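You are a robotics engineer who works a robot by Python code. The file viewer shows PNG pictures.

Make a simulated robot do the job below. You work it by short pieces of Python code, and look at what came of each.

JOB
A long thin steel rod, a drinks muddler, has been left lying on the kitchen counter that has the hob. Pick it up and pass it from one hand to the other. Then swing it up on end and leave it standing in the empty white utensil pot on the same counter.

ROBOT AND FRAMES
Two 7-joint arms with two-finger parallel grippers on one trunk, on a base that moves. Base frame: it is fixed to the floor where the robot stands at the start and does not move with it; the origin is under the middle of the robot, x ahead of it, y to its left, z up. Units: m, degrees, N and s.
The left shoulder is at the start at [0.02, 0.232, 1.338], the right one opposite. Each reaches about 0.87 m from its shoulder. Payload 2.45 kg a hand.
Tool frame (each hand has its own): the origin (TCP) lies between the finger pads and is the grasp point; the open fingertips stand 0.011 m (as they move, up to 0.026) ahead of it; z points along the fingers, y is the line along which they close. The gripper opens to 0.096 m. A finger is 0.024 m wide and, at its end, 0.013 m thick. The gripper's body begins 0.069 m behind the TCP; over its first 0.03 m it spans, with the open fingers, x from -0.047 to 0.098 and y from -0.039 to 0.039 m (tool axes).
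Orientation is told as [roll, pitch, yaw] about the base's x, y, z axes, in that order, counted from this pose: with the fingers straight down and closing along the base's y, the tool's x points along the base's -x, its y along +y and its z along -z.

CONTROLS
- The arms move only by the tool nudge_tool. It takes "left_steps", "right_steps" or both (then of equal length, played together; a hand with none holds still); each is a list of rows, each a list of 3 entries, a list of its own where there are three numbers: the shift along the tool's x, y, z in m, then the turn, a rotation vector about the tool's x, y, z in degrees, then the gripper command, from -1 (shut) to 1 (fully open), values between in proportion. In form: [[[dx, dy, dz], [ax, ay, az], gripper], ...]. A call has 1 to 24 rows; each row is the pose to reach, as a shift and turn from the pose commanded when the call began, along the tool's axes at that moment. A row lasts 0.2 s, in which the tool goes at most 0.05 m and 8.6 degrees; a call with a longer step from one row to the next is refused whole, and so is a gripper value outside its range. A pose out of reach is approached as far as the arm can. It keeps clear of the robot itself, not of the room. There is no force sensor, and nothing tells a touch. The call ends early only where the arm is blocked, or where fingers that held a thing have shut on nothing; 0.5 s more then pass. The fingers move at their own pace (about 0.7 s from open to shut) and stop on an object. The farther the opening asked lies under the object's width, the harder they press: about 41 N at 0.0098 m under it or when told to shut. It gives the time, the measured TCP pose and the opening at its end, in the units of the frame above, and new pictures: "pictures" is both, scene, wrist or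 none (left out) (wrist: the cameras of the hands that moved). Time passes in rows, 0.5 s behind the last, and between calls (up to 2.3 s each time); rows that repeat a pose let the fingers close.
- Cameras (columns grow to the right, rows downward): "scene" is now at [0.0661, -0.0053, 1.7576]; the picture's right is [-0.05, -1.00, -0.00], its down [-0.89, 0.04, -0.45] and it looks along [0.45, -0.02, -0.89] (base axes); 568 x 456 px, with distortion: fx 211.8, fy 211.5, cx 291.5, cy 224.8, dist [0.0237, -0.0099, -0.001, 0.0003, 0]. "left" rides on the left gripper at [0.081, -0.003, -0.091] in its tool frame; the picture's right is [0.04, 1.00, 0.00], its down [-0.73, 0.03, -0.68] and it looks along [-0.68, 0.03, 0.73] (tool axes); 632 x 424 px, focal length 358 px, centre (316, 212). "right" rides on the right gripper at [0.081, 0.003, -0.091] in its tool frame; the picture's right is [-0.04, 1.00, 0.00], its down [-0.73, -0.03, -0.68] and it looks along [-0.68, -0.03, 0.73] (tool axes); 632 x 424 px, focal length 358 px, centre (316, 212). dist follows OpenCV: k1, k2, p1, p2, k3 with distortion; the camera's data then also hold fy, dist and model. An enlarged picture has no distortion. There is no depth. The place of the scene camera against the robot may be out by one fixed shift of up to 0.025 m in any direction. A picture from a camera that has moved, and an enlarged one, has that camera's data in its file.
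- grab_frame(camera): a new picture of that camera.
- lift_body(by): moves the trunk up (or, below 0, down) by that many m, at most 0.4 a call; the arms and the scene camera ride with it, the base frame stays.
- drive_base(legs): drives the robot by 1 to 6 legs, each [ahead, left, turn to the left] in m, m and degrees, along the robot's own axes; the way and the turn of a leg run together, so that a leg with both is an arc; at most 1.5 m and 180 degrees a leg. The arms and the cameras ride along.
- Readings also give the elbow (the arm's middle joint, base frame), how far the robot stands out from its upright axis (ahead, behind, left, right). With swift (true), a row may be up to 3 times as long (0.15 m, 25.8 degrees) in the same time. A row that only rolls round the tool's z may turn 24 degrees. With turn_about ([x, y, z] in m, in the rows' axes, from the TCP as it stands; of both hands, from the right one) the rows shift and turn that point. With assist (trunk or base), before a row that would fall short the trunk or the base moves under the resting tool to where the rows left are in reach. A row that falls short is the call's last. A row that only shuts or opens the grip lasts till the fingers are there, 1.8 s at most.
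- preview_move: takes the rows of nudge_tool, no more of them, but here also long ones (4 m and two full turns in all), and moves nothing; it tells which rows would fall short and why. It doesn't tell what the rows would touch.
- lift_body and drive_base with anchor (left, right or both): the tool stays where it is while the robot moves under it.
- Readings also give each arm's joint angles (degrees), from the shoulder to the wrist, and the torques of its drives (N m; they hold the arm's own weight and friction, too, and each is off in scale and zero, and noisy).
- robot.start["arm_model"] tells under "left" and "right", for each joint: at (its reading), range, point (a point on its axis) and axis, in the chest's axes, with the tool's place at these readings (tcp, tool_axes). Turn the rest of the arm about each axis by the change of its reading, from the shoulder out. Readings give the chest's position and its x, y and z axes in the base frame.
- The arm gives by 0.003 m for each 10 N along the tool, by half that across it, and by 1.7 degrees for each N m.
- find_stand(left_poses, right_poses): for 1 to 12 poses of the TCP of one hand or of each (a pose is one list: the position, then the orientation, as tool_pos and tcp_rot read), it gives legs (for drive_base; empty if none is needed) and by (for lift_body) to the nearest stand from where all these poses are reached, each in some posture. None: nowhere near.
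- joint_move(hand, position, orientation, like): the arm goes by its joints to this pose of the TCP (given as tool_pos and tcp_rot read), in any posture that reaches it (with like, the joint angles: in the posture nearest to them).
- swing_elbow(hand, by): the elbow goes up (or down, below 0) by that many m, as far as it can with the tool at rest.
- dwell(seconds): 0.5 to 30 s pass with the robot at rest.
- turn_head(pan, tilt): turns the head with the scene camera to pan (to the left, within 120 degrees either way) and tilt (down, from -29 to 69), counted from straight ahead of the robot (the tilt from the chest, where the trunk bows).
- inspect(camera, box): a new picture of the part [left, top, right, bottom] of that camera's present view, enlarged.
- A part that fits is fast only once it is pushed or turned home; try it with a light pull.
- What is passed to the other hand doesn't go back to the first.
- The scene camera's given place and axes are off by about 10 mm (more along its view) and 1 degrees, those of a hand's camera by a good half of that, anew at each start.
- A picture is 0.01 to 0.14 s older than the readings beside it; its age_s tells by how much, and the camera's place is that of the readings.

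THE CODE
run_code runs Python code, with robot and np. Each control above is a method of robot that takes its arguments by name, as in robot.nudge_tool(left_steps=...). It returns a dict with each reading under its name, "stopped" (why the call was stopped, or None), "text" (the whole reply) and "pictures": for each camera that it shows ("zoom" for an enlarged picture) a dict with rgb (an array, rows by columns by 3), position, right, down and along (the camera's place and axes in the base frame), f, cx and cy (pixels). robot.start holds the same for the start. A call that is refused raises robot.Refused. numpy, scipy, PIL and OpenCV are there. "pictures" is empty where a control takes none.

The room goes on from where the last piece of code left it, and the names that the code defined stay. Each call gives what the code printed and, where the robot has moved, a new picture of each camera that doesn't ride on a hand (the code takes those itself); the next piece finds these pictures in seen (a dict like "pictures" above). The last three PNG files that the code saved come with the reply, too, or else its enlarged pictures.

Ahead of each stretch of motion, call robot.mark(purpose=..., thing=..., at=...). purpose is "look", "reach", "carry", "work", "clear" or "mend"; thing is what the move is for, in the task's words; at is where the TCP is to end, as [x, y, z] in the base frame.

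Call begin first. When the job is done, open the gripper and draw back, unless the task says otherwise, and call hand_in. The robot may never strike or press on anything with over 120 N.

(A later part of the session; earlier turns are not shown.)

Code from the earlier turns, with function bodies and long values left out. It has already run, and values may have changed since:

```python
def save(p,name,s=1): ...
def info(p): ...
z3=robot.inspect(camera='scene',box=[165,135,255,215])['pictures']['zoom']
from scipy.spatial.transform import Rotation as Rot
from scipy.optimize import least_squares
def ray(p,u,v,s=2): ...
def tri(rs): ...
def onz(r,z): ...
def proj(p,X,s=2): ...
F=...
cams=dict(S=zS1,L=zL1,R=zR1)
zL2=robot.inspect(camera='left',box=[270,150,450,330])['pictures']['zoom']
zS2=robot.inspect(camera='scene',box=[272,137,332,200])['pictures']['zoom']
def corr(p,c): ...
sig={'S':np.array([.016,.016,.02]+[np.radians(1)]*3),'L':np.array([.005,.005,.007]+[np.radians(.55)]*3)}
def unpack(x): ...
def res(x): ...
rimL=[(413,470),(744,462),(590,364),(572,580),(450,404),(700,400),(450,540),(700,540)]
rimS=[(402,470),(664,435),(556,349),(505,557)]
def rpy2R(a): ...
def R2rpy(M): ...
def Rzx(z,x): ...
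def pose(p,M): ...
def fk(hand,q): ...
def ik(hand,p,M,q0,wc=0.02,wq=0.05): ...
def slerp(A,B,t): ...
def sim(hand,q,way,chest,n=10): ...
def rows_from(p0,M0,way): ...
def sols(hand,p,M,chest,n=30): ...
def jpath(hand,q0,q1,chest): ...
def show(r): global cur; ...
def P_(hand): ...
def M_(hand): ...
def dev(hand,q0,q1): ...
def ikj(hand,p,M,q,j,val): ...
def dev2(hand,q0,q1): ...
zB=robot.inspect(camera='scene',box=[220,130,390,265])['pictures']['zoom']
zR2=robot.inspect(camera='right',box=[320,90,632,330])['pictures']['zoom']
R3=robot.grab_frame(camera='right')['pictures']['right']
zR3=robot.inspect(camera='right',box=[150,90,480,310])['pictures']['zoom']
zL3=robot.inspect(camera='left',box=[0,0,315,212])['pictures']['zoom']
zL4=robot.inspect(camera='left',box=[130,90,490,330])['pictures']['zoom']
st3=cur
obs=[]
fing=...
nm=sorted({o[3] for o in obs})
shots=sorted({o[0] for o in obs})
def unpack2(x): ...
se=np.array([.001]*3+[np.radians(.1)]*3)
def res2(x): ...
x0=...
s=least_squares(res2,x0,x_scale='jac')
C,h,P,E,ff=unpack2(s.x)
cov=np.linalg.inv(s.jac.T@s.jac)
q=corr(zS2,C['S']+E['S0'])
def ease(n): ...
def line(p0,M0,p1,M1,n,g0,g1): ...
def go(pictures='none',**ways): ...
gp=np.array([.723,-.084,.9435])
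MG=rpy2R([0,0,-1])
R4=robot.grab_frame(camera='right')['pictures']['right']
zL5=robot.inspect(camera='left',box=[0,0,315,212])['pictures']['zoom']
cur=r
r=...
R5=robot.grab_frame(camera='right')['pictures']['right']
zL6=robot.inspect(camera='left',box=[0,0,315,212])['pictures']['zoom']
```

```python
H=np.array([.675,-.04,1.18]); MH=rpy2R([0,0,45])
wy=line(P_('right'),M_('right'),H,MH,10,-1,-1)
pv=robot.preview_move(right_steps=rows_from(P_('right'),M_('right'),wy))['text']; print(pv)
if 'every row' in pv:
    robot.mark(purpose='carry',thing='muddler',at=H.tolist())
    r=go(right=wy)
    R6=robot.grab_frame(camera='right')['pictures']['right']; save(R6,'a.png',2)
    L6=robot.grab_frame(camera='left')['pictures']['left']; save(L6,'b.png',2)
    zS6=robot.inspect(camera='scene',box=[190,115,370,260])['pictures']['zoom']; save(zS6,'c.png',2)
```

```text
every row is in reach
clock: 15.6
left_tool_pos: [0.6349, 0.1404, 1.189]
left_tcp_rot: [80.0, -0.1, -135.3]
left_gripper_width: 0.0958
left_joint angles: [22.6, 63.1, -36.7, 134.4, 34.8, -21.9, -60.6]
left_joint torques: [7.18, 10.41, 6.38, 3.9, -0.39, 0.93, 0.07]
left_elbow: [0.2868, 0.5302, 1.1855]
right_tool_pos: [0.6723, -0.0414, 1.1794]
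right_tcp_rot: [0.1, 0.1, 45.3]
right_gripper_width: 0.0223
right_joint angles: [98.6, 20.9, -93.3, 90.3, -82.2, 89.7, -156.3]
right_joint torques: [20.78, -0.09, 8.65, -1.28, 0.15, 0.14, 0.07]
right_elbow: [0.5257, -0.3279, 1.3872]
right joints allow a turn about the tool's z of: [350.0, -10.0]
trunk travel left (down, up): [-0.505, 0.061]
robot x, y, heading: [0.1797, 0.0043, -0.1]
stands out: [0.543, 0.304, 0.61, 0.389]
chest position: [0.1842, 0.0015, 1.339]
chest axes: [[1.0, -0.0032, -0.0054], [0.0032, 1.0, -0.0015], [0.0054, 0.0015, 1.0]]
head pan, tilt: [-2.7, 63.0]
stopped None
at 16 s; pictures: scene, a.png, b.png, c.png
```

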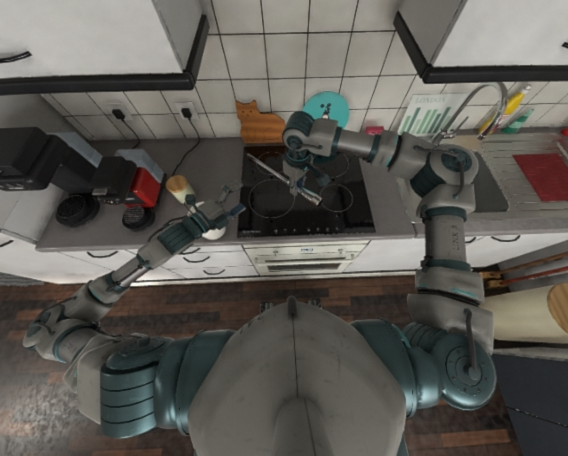

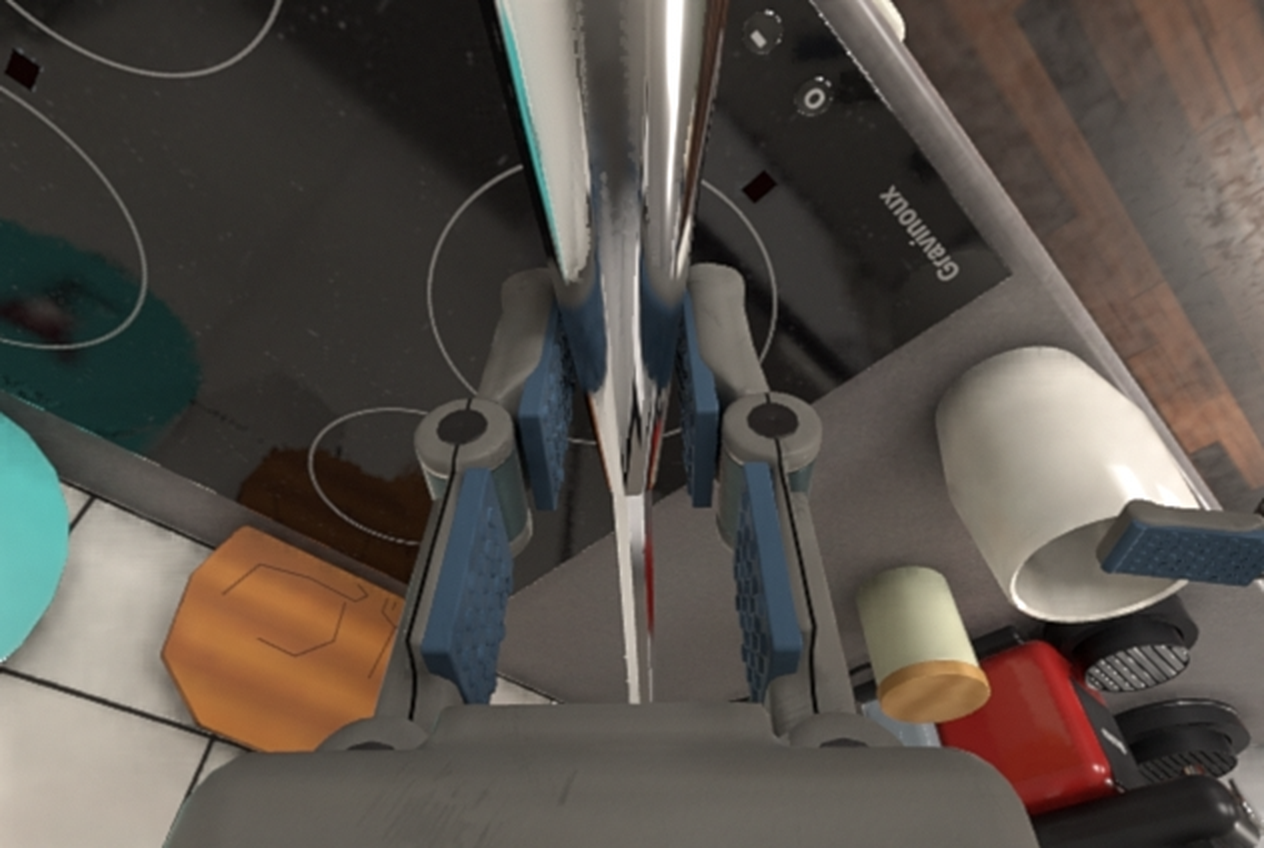

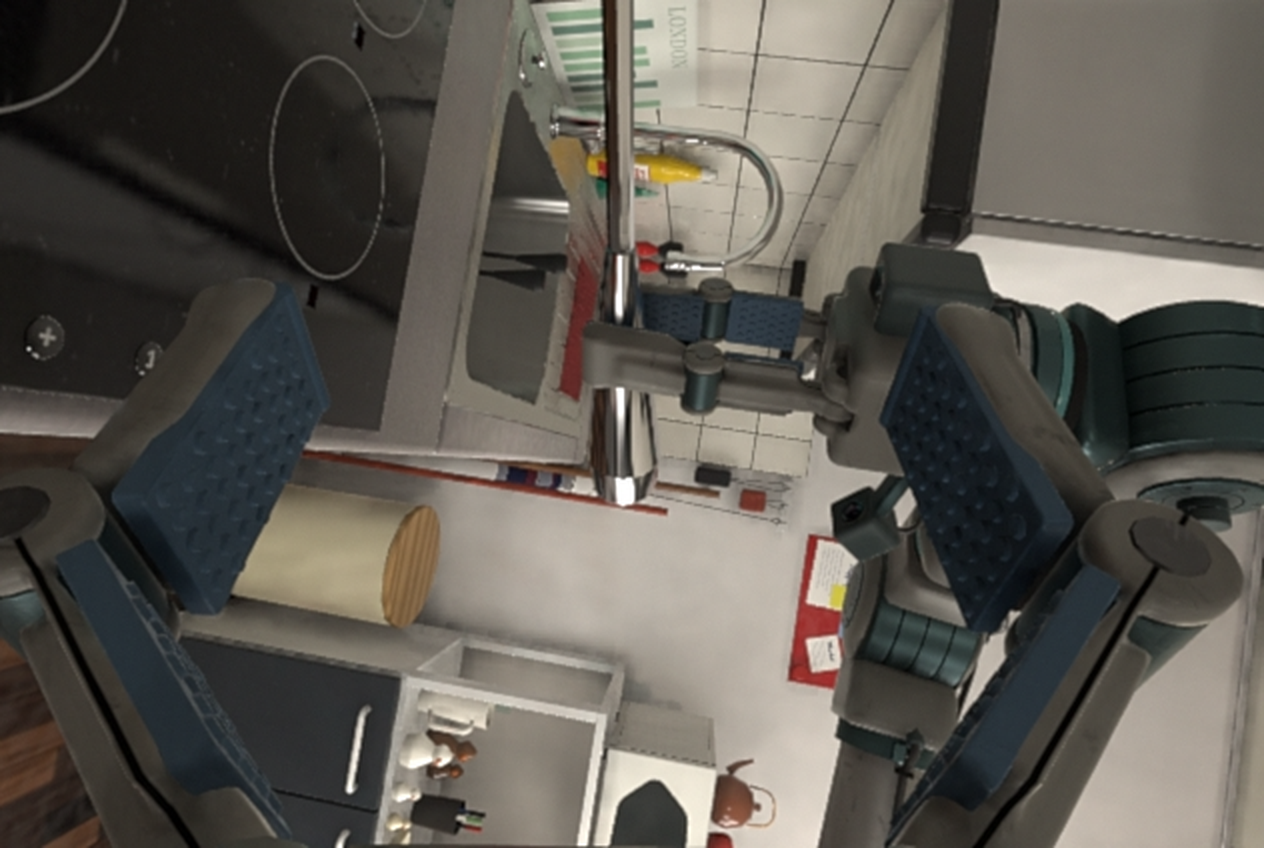

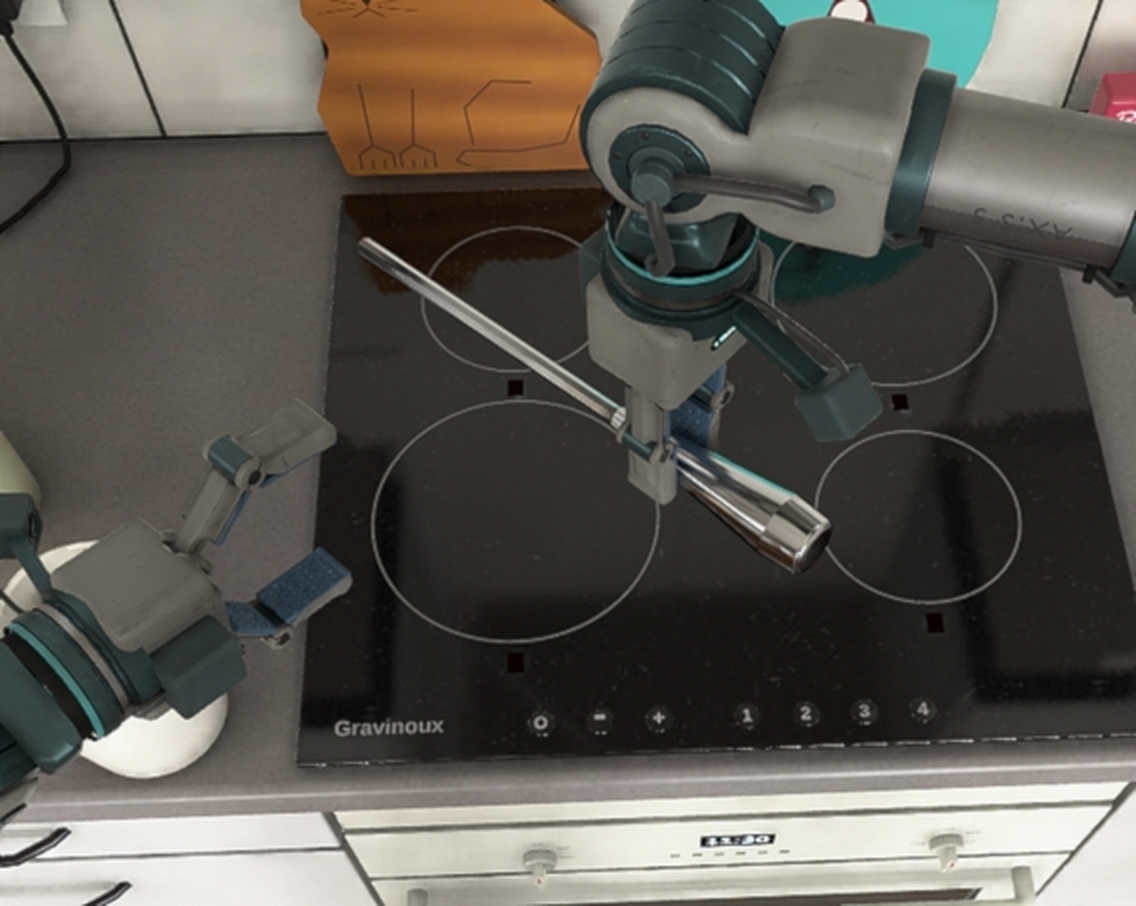

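```python
qS=corr(zS6,C['S']); qL_=corr(L6,C['L']); qR_=corr(R6,C['R'])
neck,e=tri([ray(qS,617,416),ray(qL_,621,253),ray(qR_,632,492)]); print('neck',neck,e)
def plane(p,a,b):
    o,d1=ray(p,*a); _,d2=ray(p,*b); n=np.cross(d1,d2); return o,n/np.linalg.norm(n)
def hit(r,pl): o,d=r; return o+d*((pl[0]-o)@pl[1])/(d@pl[1])
plL=plane(qL_,(617,0),(624,480))
tip=hit(ray(qS,364,246),plL); end=hit(ray(qS,813,548),plL); print(tip,end,hit(ray(qS,617,416),plL),np.linalg.norm(tip-end))
ax=(tip-end)/np.linalg.norm(tip-end); print(ax,np.degrees(np.arctan2(ax[1],ax[0])))
print('in right tool',M_('right').T@(tip-P_('right')),M_('right').T@(end-P_('right')),M_('right').T@(neck-P_('right')))
sG=.185
Gc=neck+ax*(sG-(neck-end)@ax); print('Gc',Gc)
zz=np.array([ax[1],-ax[0],0]); zz/=np.linalg.norm(zz); zz=zz*np.cos(np.radians(3))+np.array([0,0,-np.sin(np.radians(3))]); zz-=ax*(zz@ax)
MLg=Rzx(zz,ax); Gt=Gc-.008*MLg[:,2]; print(Gt,R2rpy(MLg))
pot=np.array([.664,.310,1.045])
for yaw in (-45,-35,-25):
    w2=np.array([np.cos(np.radians(yaw)),np.sin(np.radians(yaw)),0]); MP=Rzx(w2,[0,0,1])
    pp=pot-.008*w2
    way=[(Gt,MLg),([*pp[:2],1.27],MP),([*pp[:2],1.10],MP),(np.array([*pp[:2],1.13])-.1*w2,MP)]
    print(yaw,robot.preview_move(left_steps=rows_from(P_('left'),M_('left'),[(p,M,1) for p,M in way]))['text'])
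    sim('left',cur['left_joint angles'],way,np.array(cur['chest position']))
# coffee machine's near corners
zC=robot.inspect(camera='scene',box=[70,135,230,260])['pictures']['zoom']; save(zC,'a.png',2)
```

```text
neck [ 0.6997 -0.0131  1.1644] [0.0006 0.0018 0.0024]
[0.8373 0.1265 1.1549] [ 0.6081 -0.1064  1.1681] [ 0.7002 -0.013   1.1628] 0.32698299173697165
[ 0.7009  0.7121 -0.0405] 45.45581698330328
in right tool [-0.2354  0.0007  0.0241] [ 0.0913 -0.0001  0.0114] [-0.0394  0.0005  0.015 ]
Gc [0.7377 0.0256 1.1622]
[0.732  0.0312 1.1626] [  87.0025   -2.3238 -134.5442]
-45 every row is in reach
left [0.732  0.0312 1.1626] [ 32.  34. -46. 111.  26. -21. -67.] elbow [0.38 0.41 1.1 ] 0.0
left [0.6583 0.3157 1.27  ] [  17.   93.  -31.  118.   33.   22. -129.] elbow [0.23 0.58 1.35] 0.001
left [0.6583 0.3157 1.1   ] [   7.   74.  -36.  104.   23.   29. -141.] elbow [0.24 0.56 1.23] 0.0
left [0.5876 0.3864 1.13  ] [  -9.   98.  -37.  108.   49.   51. -158.] elbow [0.23 0.58 1.36] 0.0
-35 every row is in reach
left [0.732  0.0312 1.1626] [ 32.  34. -46. 111.  26. -21. -67.] elbow [0.38 0.41 1.1 ] 0.0
left [0.6574 0.3146 1.27  ] [-26.  79.  19. 126. -10.   3. -92.] elbow [0.2  0.57 1.28] 0.001
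left [0.6574 0.3146 1.1   ] [ -14.   55.   -4.  111.  -24.   16. -105.] elbow [0.18 0.52 1.14] 0.0
left [0.5755 0.3719 1.13  ] [-41.  52.  25. 119. -26.  26. -99.] elbow [0.09 0.51 1.17] 0.0
-25 every row is in reach
left [0.732  0.0312 1.1626] [ 32.  34. -46. 111.  26. -21. -67.] elbow [0.38 0.41 1.1 ] 0.0
left [0.6567 0.3134 1.27  ] [ 15.  95. -33. 132. -51. -23. -44.] elbow [0.22 0.58 1.36] 0.002
left [0.6567 0.3134 1.1   ] [  7.  76. -43. 117. -87. -28. -31.] elbow [0.24 0.56 1.24] 0.0
left [0.5661 0.3556 1.13  ] [ -1.  99. -52. 128. -92. -51. -20.] elbow [0.22 0.58 1.37] 0.0
at 16 s; pictures: scene, a.png
```

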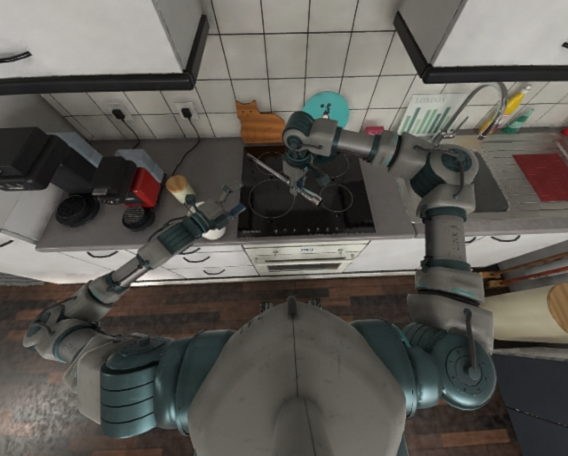

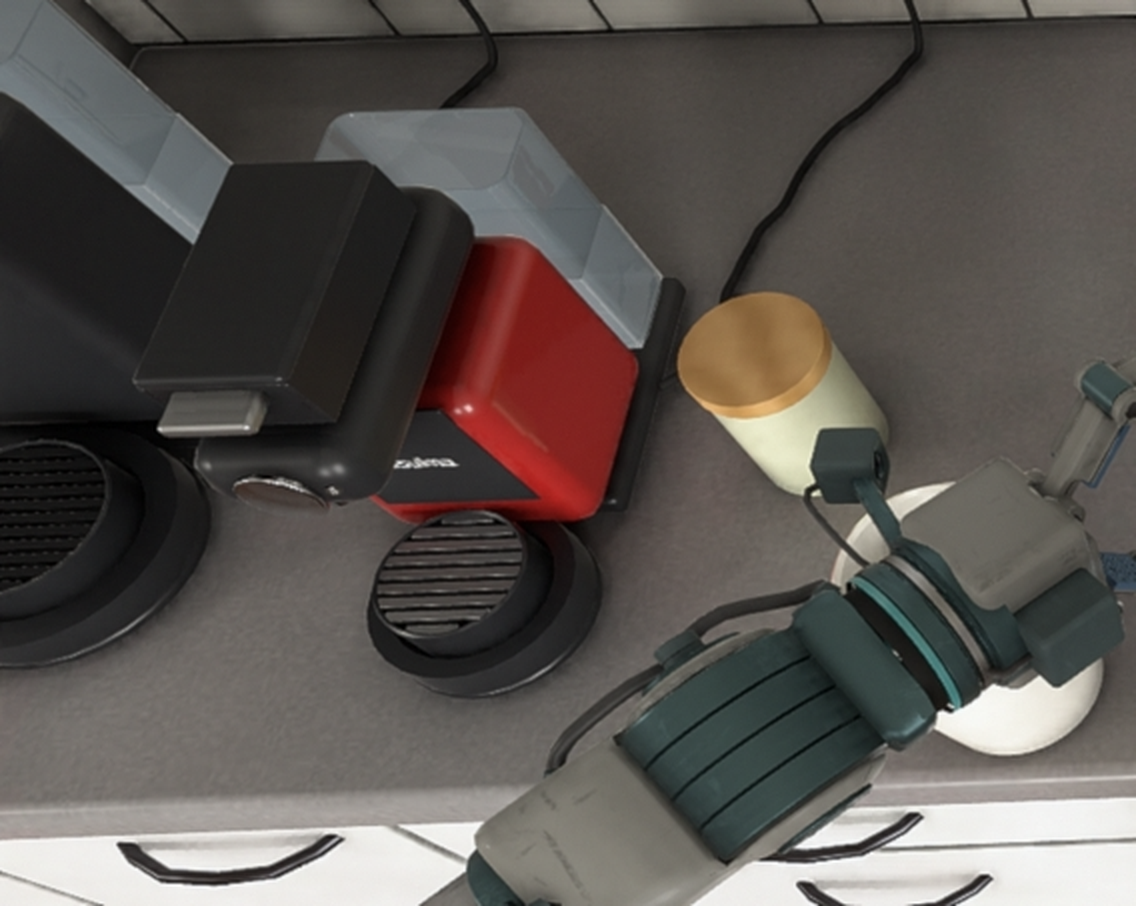

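```python
sG=.188
Gc=neck+ax*(sG-(neck-end)@ax)-[0,0,.001]; Gt=Gc-.006*MLg[:,2]
robot.mark(purpose='reach',thing='muddler',at=Gt.tolist())
r=go(left=line(P_('left'),M_('left'),Gt,MLg,7,1,-.1)); print(Gt)
R7=robot.grab_frame(camera='right')['pictures']['right']; save(R7,'a.png',2)
L7=robot.grab_frame(camera='left')['pictures']['left']; save(L7,'b.png',2)
zS7=robot.inspect(camera='scene',box=[220,125,340,220])['pictures']['zoom']; save(zS7,'c.png',2)
```

```text
clock: 18.2
left_tool_pos: [0.7359, 0.0296, 1.1612]
left_tcp_rot: [87.0, -2.2, -134.4]
left_gripper_width: 0.0433
left_joint angles: [32.7, 34.0, -45.7, 111.8, 25.5, -21.8, -66.1]
left_joint torques: [10.71, 2.61, 5.84, 6.14, -0.27, 1.05, 0.05]
left_elbow: [0.379, 0.4053, 1.1019]
right_tool_pos: [0.6724, -0.0419, 1.1794]
right_tcp_rot: [0.1, 0.1, 45.3]
right_gripper_width: 0.0223
right_joint angles: [98.6, 20.8, -93.3, 90.4, -82.2, 89.7, -156.1]
right_joint torques: [20.54, 0.35, 8.03, -1.15, 0.0, 0.09, 0.01]
right_elbow: [0.5264, -0.3246, 1.3844]
left joints allow a turn about the tool's z of: [240.0, -200.0]
trunk travel left (down, up): [-0.505, 0.061]
robot x, y, heading: [0.1797, 0.0043, -0.1]
stands out: [0.585, 0.304, 0.485, 0.39]
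chest position: [0.1844, 0.0006, 1.3375]
chest axes: [[1.0, -0.0033, -0.0059], [0.0033, 1.0, -0.0006], [0.0059, 0.0006, 1.0]]
head pan, tilt: [-2.7, 63.0]
stopped None
[0.7355 0.0319 1.1614]
at 18 s; pictures: scene, a.png, b.png, c.png
```

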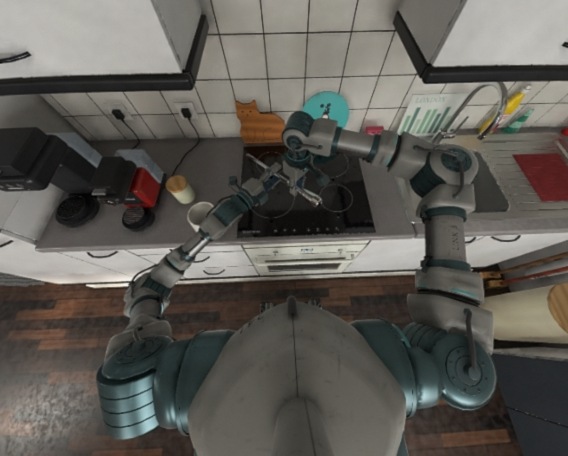

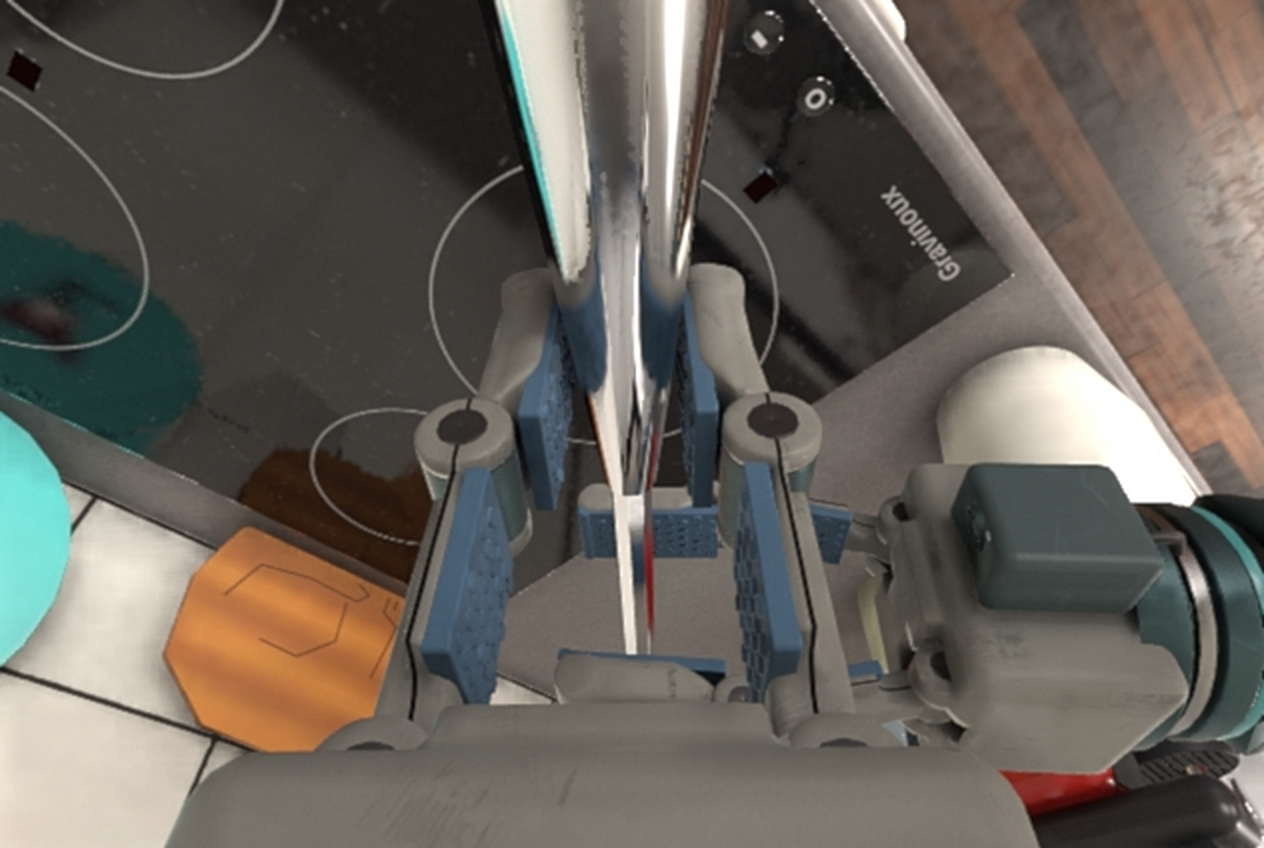

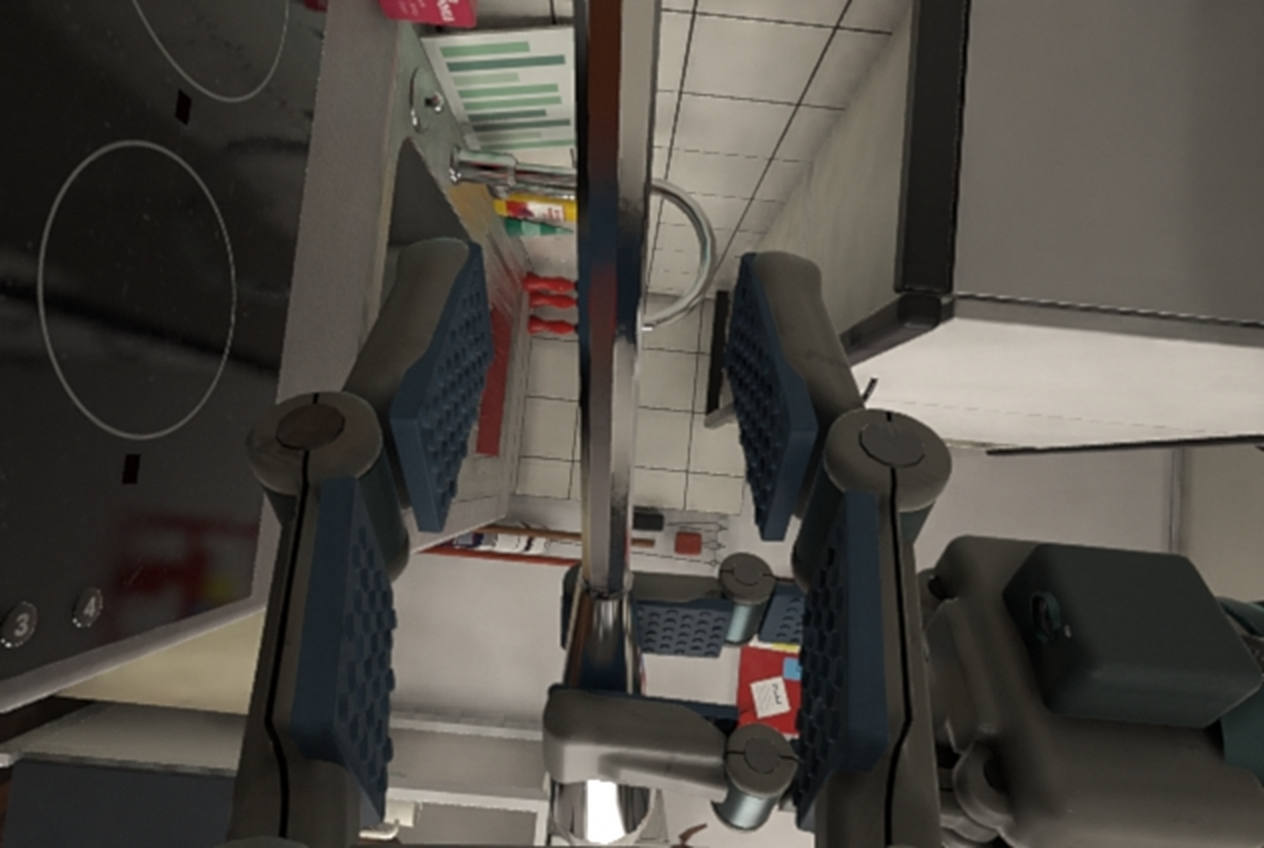

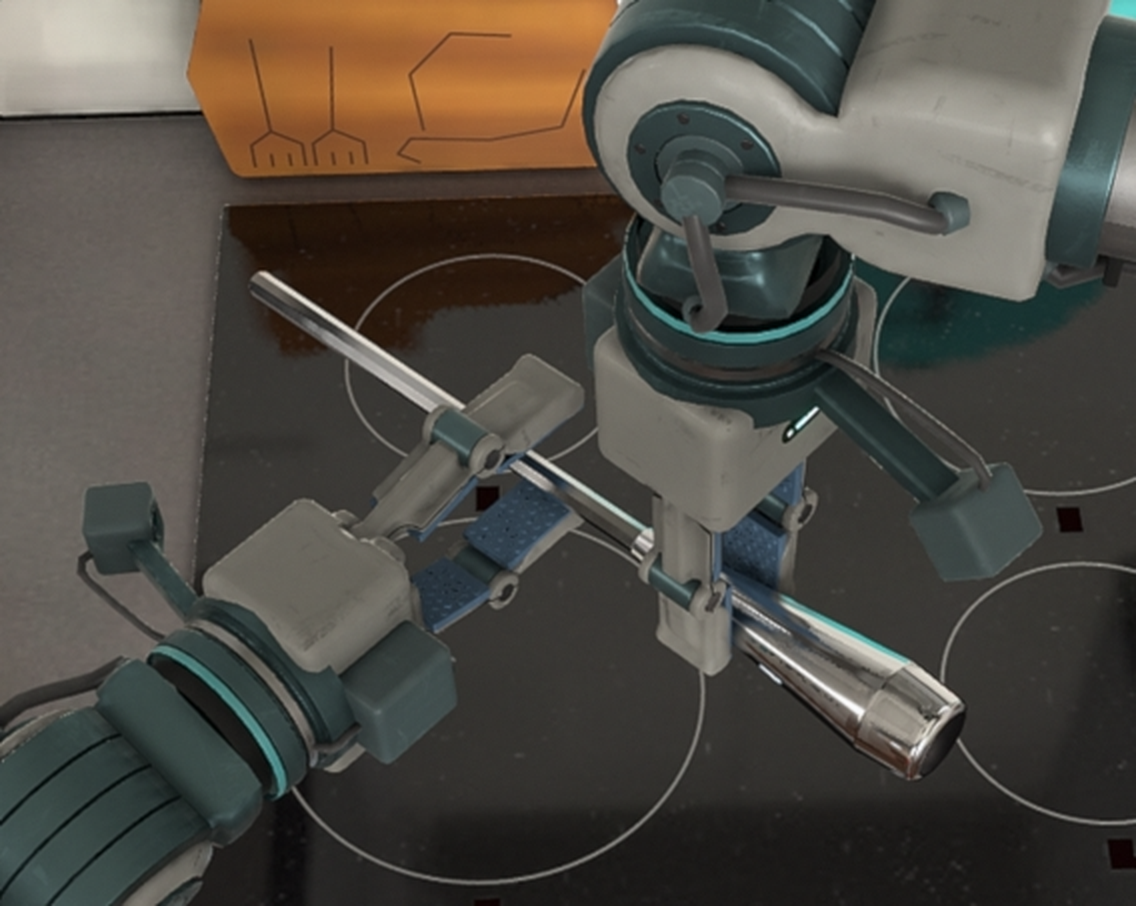

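```python
tqL0=np.array(cur['left_joint torques'])
robot.mark(purpose='reach',thing='muddler',at=Gt.tolist())
r=robot.nudge_tool(left_steps=[[[0,0,0],[0,0,0],-1]]); cur=r
print(r['left_gripper_width'],r['right_gripper_width'],r['left_joint torques'],r['stopped'])
L8=robot.grab_frame(camera='left')['pictures']['left']; save(L8,'a.png',2)
if .005<r['left_gripper_width']<.015:
    robot.mark(purpose='clear',thing='muddler',at=P_('right').tolist())
    r=robot.nudge_tool(right_steps=[[[0,0,0],[0,0,0],.3]]); show(r)
    L9=robot.grab_frame(camera='left')['pictures']['left']; save(L9,'b.png',2)
    zS9=robot.inspect(camera='scene',box=[220,125,340,220])['pictures']['zoom']; save(zS9,'c.png',2)
```

```text
0.0094 0.0223 [10.08, 2.22, 6.12, 6.18, -0.5, 1.06, 0.05] None
clock: 19.8
left_tool_pos: [0.7358, 0.0293, 1.1607]
left_tcp_rot: [86.9, -2.1, -134.3]
left_gripper_width: 0.0094
left_joint angles: [32.7, 34.0, -45.7, 111.8, 25.5, -21.8, -66.1]
left_joint torques: [11.05, 2.98, 6.4, 6.39, -0.23, 1.19, 0.18]
left_elbow: [0.379, 0.4053, 1.1019]
right_tool_pos: [0.6725, -0.0419, 1.1794]
right_tcp_rot: [0.0, 0.1, 45.3]
right_gripper_width: 0.0618
right_joint angles: [98.6, 20.9, -93.3, 90.5, -82.2, 89.7, -156.2]
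right_joint torques: [20.69, 0.6, 8.1, -1.06, 0.05, 0.09, 0.01]
right_elbow: [0.5304, -0.3272, 1.387]
right joints allow a turn about the tool's z of: [350.0, -10.0]
trunk travel left (down, up): [-0.505, 0.061]
robot x, y, heading: [0.1797, 0.0043, -0.1]
stands out: [0.584, 0.304, 0.485, 0.39]
chest position: [0.1844, 0.0005, 1.3375]
chest axes: [[1.0, -0.0032, -0.0059], [0.0032, 1.0, -0.0006], [0.0059, 0.0006, 1.0]]
head pan, tilt: [-2.7, 63.0]
at 20 s; pictures: scene, a.png, b.png, c.png
```

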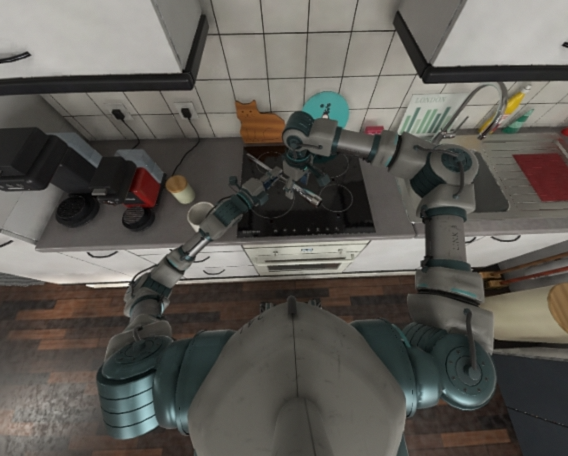

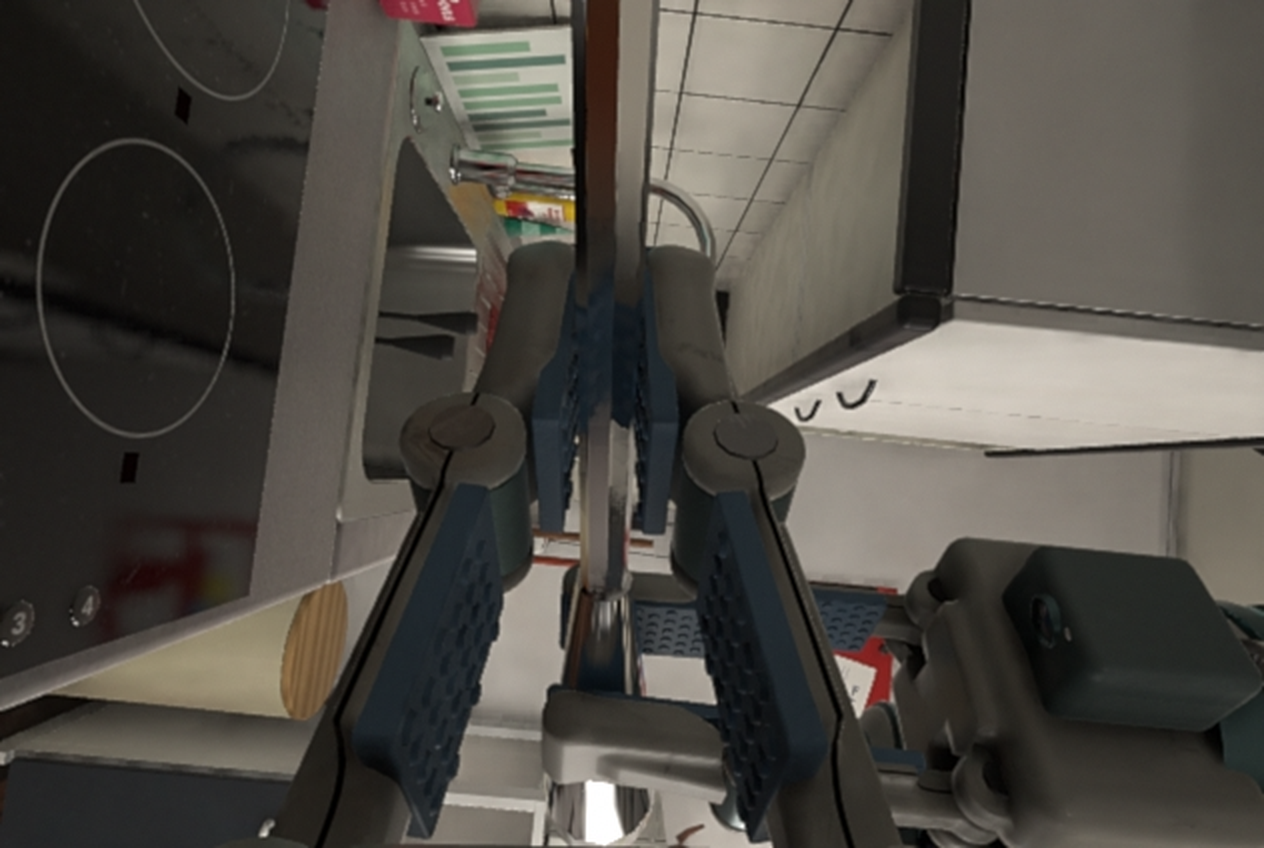

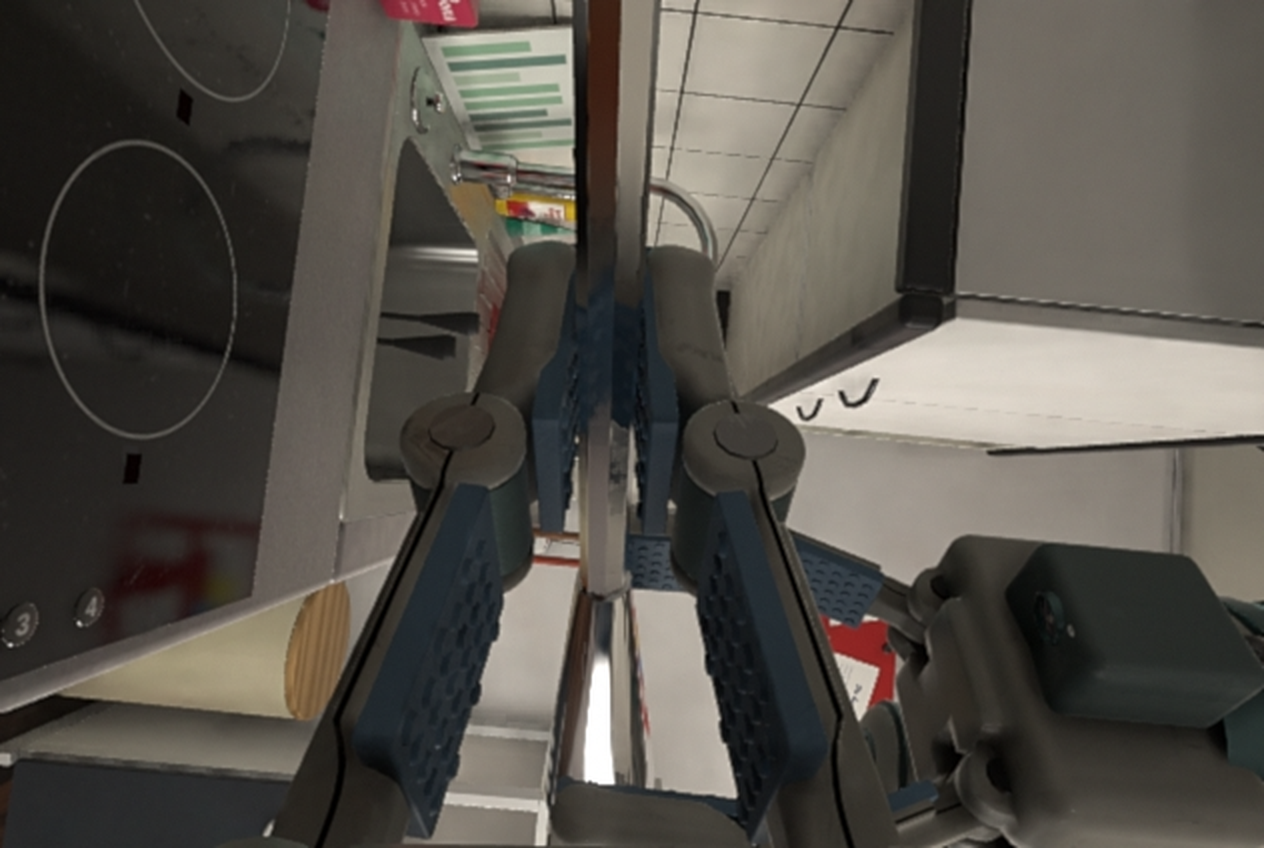

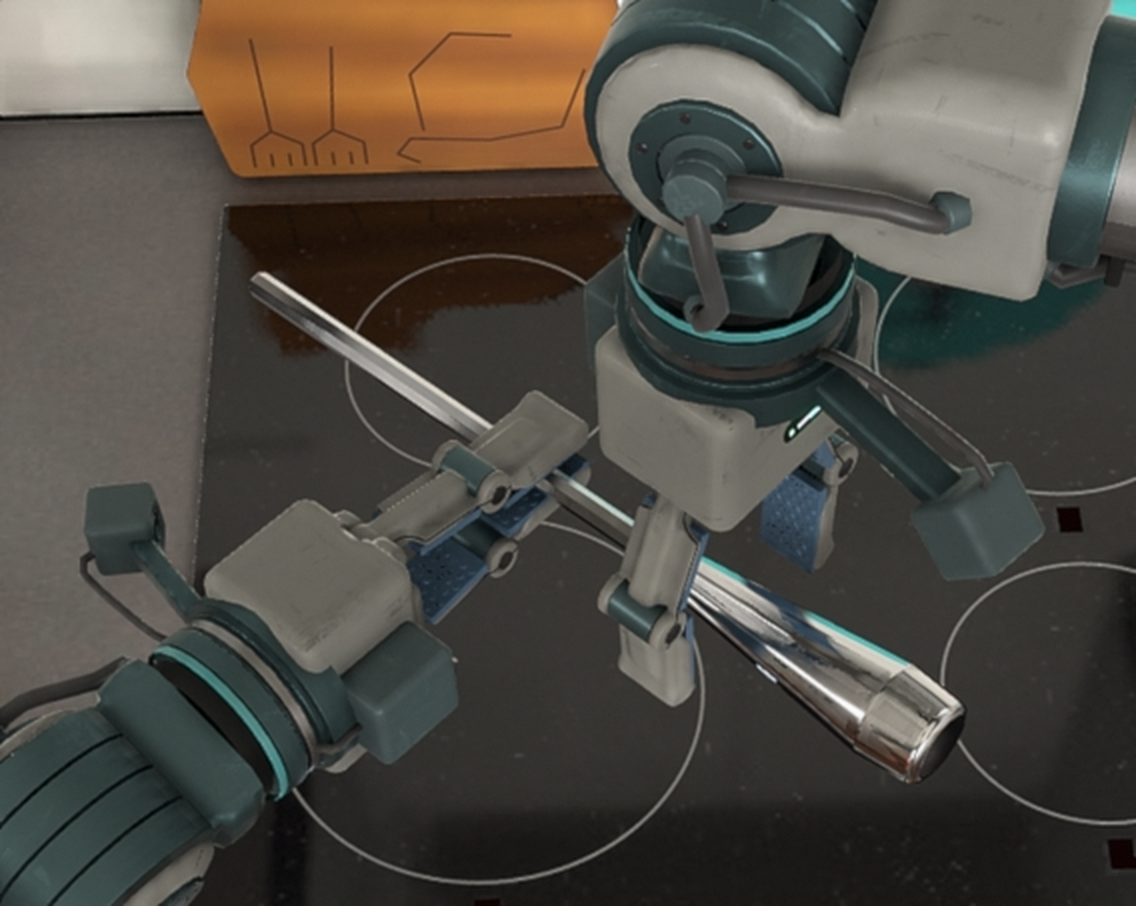

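```python
def bez(p0,pc,p1,M0,M1,n,g0,g1,rp=1):
    p0,pc,p1=map(np.array,(p0,pc,p1))
    return [((1-t)**2*p0+2*t*(1-t)*pc+t*t*p1,slerp(M0,M1,t**rp),g0+(g1-g0)*t) for t in ease(n)]
endT=M_('left').T@(end-[0,0,.0015]-P_('left')); tipT=M_('left').T@(tip-P_('left')); print(endT,tipT)
pR=np.array([.58,-.25,1.23])
wyR=bez(P_('right'),P_('right')+[-.015,-.02,.075],pR,M_('right'),rpy2R([0,0,25]),8,.3,1,2)
yaw=-30; w2=np.array([np.cos(np.radians(yaw)),np.sin(np.radians(yaw)),0]); MP=Rzx(w2,[0,0,1])
axT=(tipT-endT)/np.linalg.norm(tipT-endT)
v=MP@axT; MP=Rot.from_rotvec(np.cross(v,[0,0,1])).as_matrix()@MP
above=np.array([pot[0],pot[1],1.087])-MP@endT
p0=P_('left'); pc=(p0+above)/2; pc[2]=1.27
wyL=bez(p0,pc,above,M_('left'),MP,18,-1,-1)
for p,M,g in wyL[1::2]:
    e_=p+M@endT; print(np.round(e_,3),round(np.linalg.norm(e_[:2]-pot[:2]),3),np.round(p+M@tipT,3))
pv1=robot.preview_move(right_steps=rows_from(P_('right'),M_('right'),wyR))['text']; print(pv1)
if 'every row' in pv1:
    robot.mark(purpose='clear',thing='muddler',at=pR.tolist())
    r=go(right=wyR)
    pv2=robot.preview_move(left_steps=rows_from(P_('left'),M_('left'),wyL+[(above-[0,0,.17],MP,-1),(above-[0,0,.15]-.1*w2,MP,-1)]))['text']; print(pv2)
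    if 'every row' in pv2 and not r['stopped']:
        robot.mark(purpose='carry',thing='muddler',at=above.tolist())
        r=go(left=wyL); print(above)
        L10=robot.grab_frame(camera='left')['pictures']['left']; save(L10,'a.png',2)
        R10=robot.grab_frame(camera='right')['pictures']['right']; save(R10,'b.png',2)
        zS10=robot.inspect(camera='scene',box=[100,110,280,255])['pictures']['zoom']; save(zS10,'c.png',2)
```

```text
[-0.1864 -0.0007  0.0035] [ 0.1406 -0.0004  0.0048]
[ 0.606 -0.097  1.164] 0.411 [0.834 0.137 1.17 ]
[ 0.603 -0.071  1.155] 0.386 [0.825 0.163 1.209]
[ 0.602 -0.028  1.14 ] 0.343 [0.808 0.196 1.261]
[0.608 0.032 1.122] 0.283 [0.783 0.229 1.316]
[0.62  0.104 1.105] 0.211 [0.752 0.258 1.362]
[0.635 0.179 1.094] 0.134 [0.72  0.28  1.393]
[0.65  0.245 1.088] 0.066 [0.691 0.296 1.408]
[0.66  0.292 1.087] 0.018 [0.671 0.306 1.413]
[0.664 0.31  1.087] 0.0 [0.664 0.31  1.414]
every row is in reach
Traceback (most recent call last):
  File "code27", line 18, in <module>
    r=go(right=wyR)
  File "code21", line 8, in go
    r=robot.nudge_tool(pictures=pictures,**kw); show(r); print('stopped',r['stopped']); return r
Refused: row 6 steps farther than a row can; nothing moved
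at 20 s; pictures: scene
```

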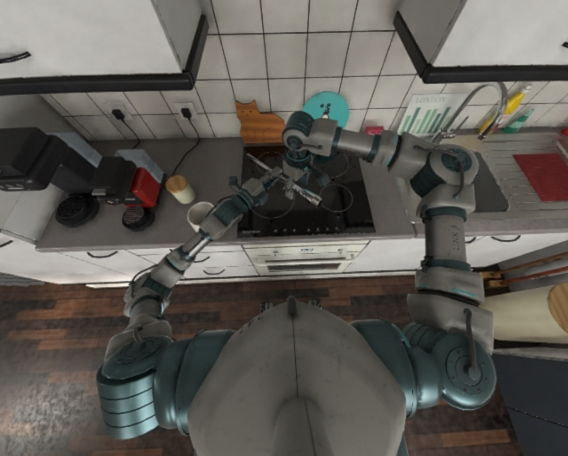

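```python
def steps(p0,M0,wy):
    ps=[p0]+[x[0] for x in wy]; Ms=[M0]+[x[1] for x in wy]
    return max(np.linalg.norm(b-a) for a,b in zip(ps,ps[1:])),max(np.degrees(Rot.from_matrix(a.T@b).magnitude()) for a,b in zip(Ms,Ms[1:]))
wyR=bez(P_('right'),P_('right')+[-.015,-.02,.075],pR,M_('right'),rpy2R([0,0,25]),10,.3,1,2)
print(steps(P_('right'),M_('right'),wyR),steps(P_('left'),M_('left'),wyL))
robot.mark(purpose='clear',thing='muddler',at=pR.tolist())
r=go(right=wyR)
pv2=robot.preview_move(left_steps=rows_from(P_('left'),M_('left'),wyL+[(above-[0,0,.17],MP,-1),(above-[0,0,.15]-.1*w2,MP,-1)]))['text']; print(pv2)
if 'every row' in pv2 and not r['stopped']:
    robot.mark(purpose='carry',thing='muddler',at=above.tolist())
    r=go(left=wyL); print(above)
    L10=robot.grab_frame(camera='left')['pictures']['left']; save(L10,'a.png',2)
    R10=robot.grab_frame(camera='right')['pictures']['right']; save(R10,'b.png',2)
    zS10=robot.inspect(camera='scene',box=[100,110,280,255])['pictures']['zoom']; save(zS10,'c.png',2)
```

```text
(np.float64(0.041506117732754796), np.float64(3.9535130653455988)) (np.float64(0.026269885138419446), np.float64(7.685868124427306))
clock: 22.3
left_tool_pos: [0.736, 0.0275, 1.1617]
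left_tcp_rot: [86.9, -2.1, -134.3]
left_gripper_width: 0.0094
left_joint angles: [32.9, 34.0, -45.8, 111.7, 25.6, -21.8, -66.0]
left_joint torques: [10.44, 2.46, 6.21, 6.46, -0.2, 1.28, 0.19]
left_elbow: [0.3796, 0.4082, 1.102]
right_tool_pos: [0.5797, -0.2495, 1.2304]
right_tcp_rot: [0.2, -0.1, 25.1]
right_gripper_width: 0.0952
right_joint angles: [105.3, 58.3, -90.1, 118.7, -76.9, 97.1, -144.0]
right_joint torques: [14.31, -2.4, 7.07, -1.82, 0.09, 0.15, 0.06]
right_elbow: [0.4008, -0.509, 1.3917]
right joints allow a turn about the tool's z of: [320.0, -30.0]
trunk travel left (down, up): [-0.505, 0.061]
robot x, y, heading: [0.1796, 0.0044, -0.1]
stands out: [0.584, 0.305, 0.484, 0.576]
chest position: [0.1834, -0.0012, 1.3368]
chest axes: [[1.0, -0.0032, -0.0054], [0.0032, 1.0, 0.001], [0.0054, -0.001, 1.0]]
head pan, tilt: [-2.7, 63.0]
stopped None
every row is in reach
clock: 27.1
left_tool_pos: [0.662, 0.315, 1.2729]
left_tcp_rot: [132.2, 89.6, -77.9]
left_gripper_width: 0.0094
left_joint angles: [-30.6, 80.3, 23.4, 128.5, -25.7, -4.2, -75.5]
left_joint torques: [6.31, 15.32, 7.69, 1.41, -0.31, -0.43, 0.11]
left_elbow: [0.2002, 0.5687, 1.2832]
right_tool_pos: [0.5795, -0.2481, 1.2312]
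right_tcp_rot: [0.0, 0.1, 25.1]
right_gripper_width: 0.0952
right_joint angles: [105.3, 58.2, -90.2, 118.6, -76.9, 97.2, -144.1]
right_joint torques: [14.41, -2.05, 7.45, -1.6, -0.01, 0.09, 0.04]
right_elbow: [0.4008, -0.509, 1.3917]
left joints allow a turn about the tool's z of: [140.0, -360.0]
trunk travel left (down, up): [-0.505, 0.061]
robot x, y, heading: [0.1797, 0.0043, -0.1]
stands out: [0.512, 0.304, 0.648, 0.574]
chest position: [0.1825, 0.0015, 1.3368]
chest axes: [[1.0, -0.0032, -0.0045], [0.0032, 1.0, -0.0008], [0.0045, 0.0008, 1.0]]
head pan, tilt: [-2.7, 63.0]
stopped None
[0.6601 0.3116 1.2734]
at 27 s; pictures: scene, a.png, b.png, c.png
```

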